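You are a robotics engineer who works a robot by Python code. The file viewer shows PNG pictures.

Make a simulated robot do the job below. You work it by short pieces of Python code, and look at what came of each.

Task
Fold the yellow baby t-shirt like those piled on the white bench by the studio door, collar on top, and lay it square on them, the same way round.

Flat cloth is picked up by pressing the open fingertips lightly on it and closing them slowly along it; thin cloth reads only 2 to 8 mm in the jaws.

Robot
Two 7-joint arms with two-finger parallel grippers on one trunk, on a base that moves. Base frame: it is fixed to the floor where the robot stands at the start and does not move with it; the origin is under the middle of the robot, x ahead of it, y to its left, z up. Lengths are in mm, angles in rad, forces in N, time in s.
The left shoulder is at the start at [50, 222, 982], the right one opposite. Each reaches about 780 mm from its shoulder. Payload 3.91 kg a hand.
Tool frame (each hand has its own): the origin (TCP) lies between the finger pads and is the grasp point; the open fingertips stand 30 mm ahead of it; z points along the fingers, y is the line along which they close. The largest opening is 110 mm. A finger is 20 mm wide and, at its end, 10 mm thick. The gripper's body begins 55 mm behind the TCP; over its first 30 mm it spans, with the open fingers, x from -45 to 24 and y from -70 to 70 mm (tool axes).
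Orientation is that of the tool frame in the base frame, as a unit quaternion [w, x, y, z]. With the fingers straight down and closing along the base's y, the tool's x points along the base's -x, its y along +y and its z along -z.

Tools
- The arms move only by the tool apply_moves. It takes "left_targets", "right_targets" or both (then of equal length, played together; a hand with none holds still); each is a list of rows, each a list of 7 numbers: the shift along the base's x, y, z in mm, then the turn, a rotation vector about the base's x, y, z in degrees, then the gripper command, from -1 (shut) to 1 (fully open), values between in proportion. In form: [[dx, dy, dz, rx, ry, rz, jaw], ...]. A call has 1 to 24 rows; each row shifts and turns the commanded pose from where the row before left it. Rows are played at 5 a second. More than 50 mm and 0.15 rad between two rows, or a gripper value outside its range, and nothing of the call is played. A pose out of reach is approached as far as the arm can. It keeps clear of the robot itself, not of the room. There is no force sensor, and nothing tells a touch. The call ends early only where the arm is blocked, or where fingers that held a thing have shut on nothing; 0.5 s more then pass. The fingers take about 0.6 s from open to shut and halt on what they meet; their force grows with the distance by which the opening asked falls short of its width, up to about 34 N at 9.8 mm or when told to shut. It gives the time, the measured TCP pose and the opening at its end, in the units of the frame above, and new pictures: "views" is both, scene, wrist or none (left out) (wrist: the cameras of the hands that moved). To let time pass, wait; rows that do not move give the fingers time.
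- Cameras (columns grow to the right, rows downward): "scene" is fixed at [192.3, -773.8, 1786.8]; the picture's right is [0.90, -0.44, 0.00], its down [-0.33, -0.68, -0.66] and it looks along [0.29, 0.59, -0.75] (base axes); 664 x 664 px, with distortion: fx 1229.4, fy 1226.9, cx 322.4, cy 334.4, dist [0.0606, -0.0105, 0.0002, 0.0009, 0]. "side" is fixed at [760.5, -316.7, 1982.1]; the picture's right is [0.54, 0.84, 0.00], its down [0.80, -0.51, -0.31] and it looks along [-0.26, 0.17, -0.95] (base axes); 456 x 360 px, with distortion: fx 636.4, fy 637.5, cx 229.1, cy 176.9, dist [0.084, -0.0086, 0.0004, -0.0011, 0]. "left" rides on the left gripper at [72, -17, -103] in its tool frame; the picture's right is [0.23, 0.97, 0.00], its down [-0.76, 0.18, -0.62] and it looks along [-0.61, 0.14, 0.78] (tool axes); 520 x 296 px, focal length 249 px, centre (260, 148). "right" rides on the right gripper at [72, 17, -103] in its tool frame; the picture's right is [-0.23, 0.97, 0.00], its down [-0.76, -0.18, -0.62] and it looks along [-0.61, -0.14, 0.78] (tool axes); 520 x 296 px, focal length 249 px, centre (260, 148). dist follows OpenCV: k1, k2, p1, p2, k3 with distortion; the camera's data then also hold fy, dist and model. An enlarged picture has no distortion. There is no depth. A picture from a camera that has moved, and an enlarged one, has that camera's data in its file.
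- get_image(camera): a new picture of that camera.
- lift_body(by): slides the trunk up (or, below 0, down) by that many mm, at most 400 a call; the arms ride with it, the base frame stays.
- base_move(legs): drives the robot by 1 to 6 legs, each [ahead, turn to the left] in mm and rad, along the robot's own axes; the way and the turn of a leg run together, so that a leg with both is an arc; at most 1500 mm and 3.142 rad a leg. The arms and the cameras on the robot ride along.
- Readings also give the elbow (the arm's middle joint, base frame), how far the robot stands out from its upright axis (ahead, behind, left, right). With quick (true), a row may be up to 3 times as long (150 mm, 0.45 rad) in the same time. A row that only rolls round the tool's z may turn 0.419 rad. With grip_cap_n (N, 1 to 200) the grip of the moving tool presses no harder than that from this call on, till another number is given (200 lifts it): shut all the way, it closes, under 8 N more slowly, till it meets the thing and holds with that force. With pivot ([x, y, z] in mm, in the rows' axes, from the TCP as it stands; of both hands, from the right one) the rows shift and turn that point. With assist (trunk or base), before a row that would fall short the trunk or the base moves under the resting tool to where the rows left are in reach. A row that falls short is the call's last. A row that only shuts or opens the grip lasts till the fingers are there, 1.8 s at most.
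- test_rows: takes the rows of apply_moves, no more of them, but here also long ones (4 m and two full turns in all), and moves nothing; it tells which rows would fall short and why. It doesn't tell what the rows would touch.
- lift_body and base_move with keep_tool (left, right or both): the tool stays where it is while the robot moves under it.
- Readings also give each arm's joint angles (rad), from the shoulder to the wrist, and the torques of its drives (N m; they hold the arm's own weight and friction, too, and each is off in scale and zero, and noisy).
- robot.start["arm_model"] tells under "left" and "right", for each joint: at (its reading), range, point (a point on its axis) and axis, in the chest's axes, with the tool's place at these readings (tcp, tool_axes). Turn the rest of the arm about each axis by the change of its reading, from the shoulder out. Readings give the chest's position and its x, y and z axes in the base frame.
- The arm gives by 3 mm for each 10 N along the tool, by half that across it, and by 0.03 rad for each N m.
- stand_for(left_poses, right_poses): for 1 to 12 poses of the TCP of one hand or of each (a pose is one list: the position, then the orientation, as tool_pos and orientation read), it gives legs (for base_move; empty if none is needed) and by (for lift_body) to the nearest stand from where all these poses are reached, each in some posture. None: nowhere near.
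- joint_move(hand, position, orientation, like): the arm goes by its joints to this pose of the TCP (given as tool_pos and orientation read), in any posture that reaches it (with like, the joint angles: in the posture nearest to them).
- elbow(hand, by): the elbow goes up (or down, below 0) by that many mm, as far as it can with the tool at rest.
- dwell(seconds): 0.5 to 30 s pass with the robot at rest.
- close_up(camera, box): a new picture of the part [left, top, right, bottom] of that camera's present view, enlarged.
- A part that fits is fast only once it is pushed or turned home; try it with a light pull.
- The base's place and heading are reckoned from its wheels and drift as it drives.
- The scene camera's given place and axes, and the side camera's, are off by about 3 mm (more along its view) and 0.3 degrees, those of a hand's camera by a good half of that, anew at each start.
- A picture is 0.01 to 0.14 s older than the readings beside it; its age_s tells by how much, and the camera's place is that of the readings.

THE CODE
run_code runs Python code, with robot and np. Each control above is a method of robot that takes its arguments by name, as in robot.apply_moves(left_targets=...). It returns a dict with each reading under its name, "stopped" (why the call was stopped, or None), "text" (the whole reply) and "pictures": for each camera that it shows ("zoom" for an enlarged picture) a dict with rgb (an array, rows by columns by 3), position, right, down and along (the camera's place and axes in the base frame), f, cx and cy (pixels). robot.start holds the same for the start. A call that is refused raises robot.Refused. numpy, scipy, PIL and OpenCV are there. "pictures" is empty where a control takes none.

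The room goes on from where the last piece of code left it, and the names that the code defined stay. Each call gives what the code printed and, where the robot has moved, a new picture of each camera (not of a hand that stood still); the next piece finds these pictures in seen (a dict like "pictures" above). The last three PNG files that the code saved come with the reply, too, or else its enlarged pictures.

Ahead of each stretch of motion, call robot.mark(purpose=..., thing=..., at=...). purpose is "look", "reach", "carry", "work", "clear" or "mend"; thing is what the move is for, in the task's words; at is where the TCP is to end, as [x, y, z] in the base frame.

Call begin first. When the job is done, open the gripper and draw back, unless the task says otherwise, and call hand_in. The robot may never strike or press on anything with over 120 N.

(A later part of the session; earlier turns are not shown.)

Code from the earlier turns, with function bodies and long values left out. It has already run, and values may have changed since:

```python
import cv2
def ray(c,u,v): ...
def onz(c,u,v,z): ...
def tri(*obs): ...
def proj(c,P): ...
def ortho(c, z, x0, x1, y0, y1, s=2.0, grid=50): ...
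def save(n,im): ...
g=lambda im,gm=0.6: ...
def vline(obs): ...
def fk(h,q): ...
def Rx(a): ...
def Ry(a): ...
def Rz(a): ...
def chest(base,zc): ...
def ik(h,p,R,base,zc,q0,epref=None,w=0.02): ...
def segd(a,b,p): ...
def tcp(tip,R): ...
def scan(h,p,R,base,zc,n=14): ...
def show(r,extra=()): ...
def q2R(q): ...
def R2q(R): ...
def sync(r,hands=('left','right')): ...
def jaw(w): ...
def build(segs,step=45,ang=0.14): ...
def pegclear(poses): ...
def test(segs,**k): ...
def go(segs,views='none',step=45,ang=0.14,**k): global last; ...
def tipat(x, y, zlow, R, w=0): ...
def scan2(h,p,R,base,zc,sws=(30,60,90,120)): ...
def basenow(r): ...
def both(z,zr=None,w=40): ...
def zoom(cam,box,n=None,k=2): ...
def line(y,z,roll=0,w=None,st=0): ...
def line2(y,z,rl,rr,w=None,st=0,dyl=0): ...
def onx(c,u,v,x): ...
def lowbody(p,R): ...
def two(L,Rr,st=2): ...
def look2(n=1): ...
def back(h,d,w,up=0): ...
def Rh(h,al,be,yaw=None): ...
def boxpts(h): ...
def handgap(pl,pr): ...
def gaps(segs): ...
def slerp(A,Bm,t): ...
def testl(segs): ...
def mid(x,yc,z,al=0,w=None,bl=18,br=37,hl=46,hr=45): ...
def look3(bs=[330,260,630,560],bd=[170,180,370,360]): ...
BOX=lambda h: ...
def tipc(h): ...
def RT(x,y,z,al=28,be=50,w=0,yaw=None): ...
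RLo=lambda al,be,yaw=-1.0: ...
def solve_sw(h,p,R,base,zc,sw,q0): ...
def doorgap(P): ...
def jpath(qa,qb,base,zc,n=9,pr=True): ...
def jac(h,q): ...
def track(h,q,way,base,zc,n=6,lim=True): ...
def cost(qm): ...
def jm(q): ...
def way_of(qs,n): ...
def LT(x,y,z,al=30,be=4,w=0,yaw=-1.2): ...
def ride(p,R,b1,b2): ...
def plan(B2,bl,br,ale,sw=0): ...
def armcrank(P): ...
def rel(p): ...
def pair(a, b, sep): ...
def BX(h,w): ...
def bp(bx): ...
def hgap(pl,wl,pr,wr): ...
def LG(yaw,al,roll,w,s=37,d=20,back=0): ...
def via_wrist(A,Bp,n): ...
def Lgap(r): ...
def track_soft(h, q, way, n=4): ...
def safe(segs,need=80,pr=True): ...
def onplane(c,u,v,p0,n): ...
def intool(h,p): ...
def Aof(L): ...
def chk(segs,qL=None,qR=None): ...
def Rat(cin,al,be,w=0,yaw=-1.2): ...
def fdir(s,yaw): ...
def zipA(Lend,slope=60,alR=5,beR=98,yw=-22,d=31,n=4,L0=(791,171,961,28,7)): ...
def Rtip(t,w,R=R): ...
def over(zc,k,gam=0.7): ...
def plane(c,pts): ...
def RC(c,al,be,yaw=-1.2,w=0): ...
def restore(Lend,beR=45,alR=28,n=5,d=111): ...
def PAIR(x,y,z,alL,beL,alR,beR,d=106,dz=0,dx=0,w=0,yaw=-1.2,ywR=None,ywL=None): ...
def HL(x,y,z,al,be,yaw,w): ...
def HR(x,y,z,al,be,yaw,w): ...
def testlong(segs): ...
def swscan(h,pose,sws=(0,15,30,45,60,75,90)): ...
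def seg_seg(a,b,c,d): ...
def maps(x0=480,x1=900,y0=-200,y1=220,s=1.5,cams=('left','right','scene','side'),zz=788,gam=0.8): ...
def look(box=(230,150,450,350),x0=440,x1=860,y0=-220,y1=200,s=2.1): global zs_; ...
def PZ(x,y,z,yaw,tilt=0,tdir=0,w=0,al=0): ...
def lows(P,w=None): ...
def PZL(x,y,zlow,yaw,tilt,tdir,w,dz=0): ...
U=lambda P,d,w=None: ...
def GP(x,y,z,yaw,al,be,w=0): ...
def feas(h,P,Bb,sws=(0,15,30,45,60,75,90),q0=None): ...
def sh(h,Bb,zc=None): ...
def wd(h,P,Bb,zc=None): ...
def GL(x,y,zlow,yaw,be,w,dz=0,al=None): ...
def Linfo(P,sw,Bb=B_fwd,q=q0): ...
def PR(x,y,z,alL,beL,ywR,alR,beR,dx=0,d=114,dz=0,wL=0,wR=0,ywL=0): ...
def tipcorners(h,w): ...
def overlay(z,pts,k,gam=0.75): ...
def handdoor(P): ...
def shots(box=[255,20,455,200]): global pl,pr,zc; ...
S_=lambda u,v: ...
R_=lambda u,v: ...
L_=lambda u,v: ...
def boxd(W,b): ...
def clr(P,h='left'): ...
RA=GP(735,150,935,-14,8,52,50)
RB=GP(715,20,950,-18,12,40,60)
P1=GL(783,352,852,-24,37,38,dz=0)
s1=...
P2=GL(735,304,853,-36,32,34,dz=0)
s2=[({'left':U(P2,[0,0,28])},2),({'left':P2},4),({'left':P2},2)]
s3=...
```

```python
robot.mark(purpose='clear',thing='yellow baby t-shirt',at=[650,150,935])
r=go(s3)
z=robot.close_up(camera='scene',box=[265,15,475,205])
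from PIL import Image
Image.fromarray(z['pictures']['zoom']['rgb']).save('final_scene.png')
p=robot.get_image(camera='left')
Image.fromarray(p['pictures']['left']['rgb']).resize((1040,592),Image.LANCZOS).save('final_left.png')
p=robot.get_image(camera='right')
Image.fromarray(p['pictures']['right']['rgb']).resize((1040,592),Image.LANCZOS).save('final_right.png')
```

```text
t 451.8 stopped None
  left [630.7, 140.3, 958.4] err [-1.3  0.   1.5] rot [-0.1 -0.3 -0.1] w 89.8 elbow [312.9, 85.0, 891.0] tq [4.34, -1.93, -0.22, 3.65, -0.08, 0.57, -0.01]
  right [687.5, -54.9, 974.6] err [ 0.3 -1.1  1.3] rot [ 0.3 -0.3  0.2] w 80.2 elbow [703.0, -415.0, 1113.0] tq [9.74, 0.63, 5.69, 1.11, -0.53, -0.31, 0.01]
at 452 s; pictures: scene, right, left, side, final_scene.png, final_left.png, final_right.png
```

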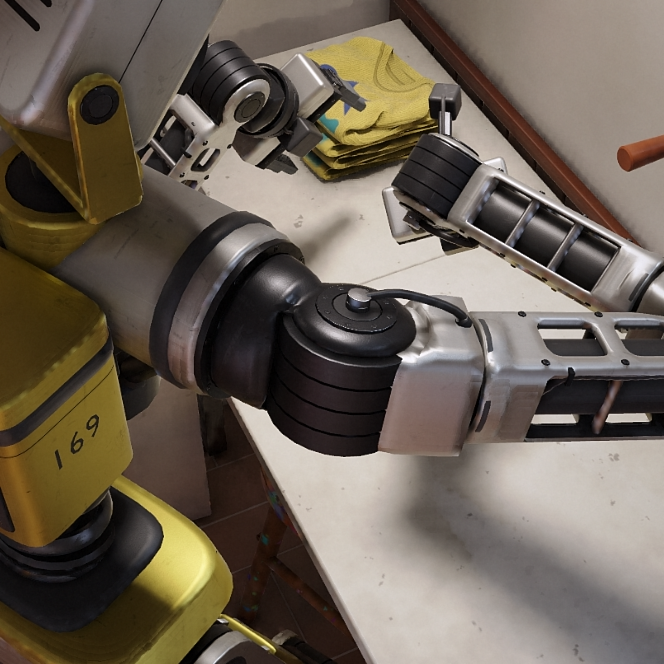

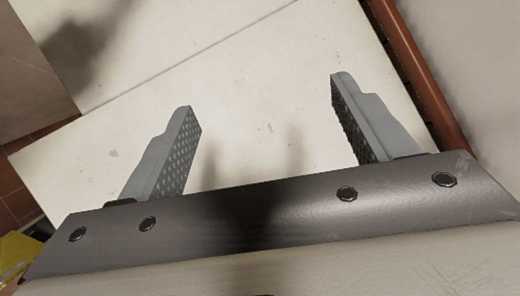

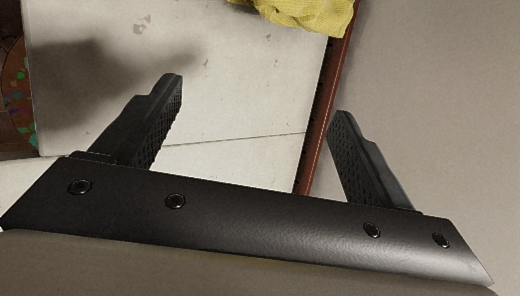

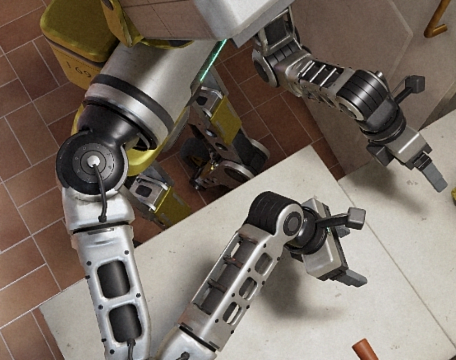

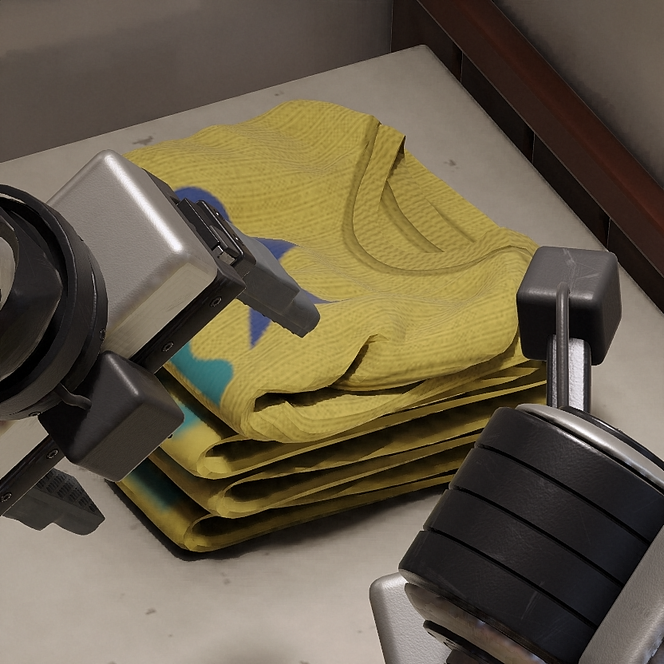

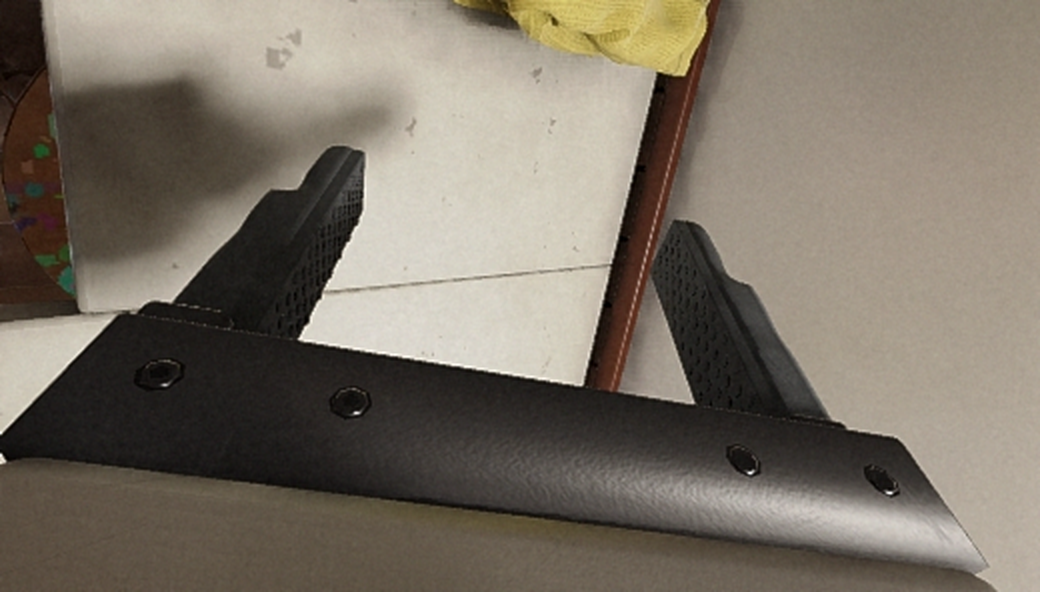

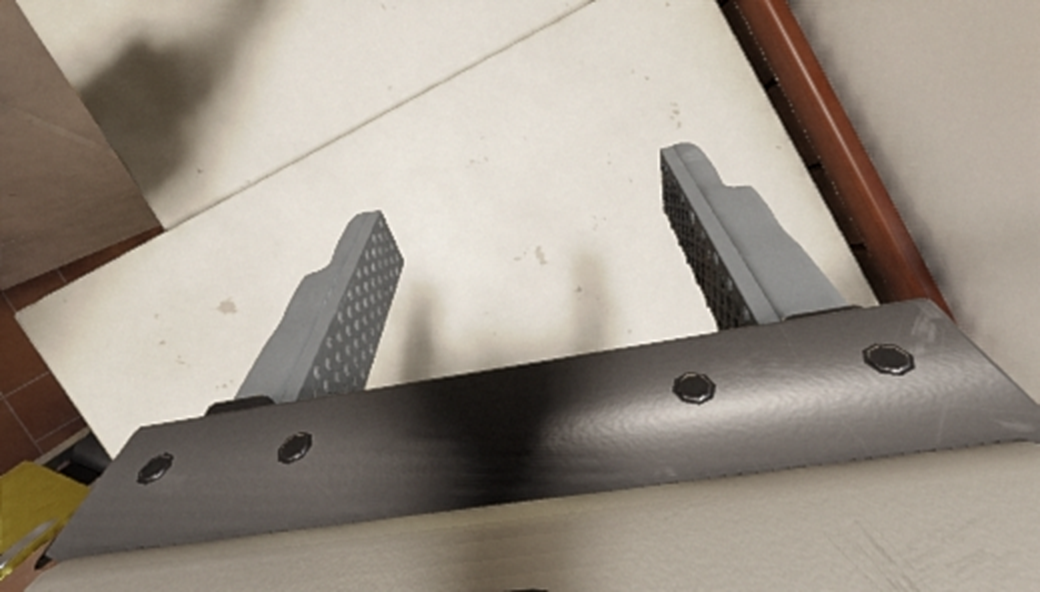

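```python
a=z['pictures']['zoom']['rgb'].astype(float)
robot.dwell(seconds=3)
z2=robot.close_up(camera='scene',box=[265,15,475,205])
b=z2['pictures']['zoom']['rgb'].astype(float)
import cv2
d=np.abs(cv2.GaussianBlur(a,(0,0),2)-cv2.GaussianBlur(b,(0,0),2)).max(2)
m=(b[...,0]>1.6*b[...,2])&(b[...,1]>1.5*b[...,2])
print('diff on shirts: mean %.2f p99 %.1f max %.1f'%(d[m].mean(),np.percentile(d[m],99),d[m].max()))
Image.fromarray(b.astype(np.uint8)).save('final_scene2.png')
```

```text
diff on shirts: mean 0.68 p99 8.2 max 46.8
at 455 s; pictures: scene, side, final_scene2.png
```

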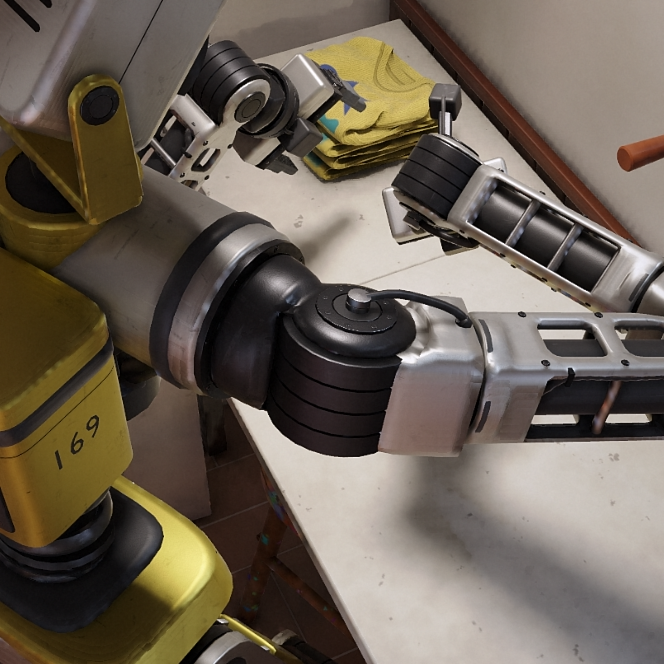

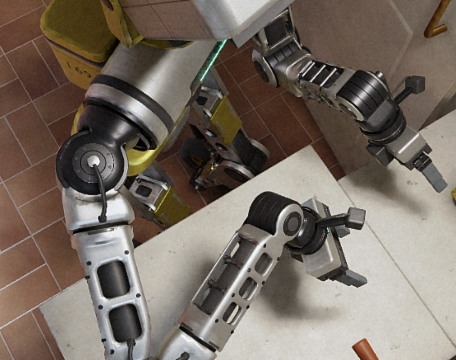

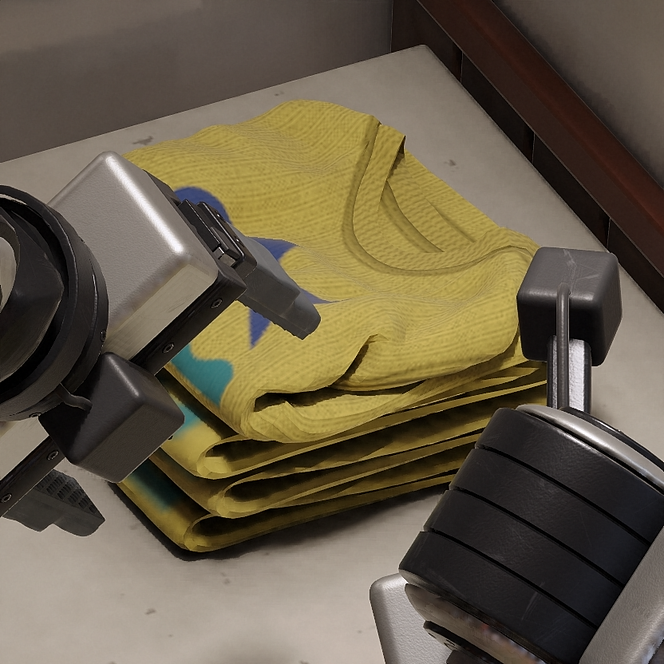

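Request:
hand_in()

```text
Handed in.
```

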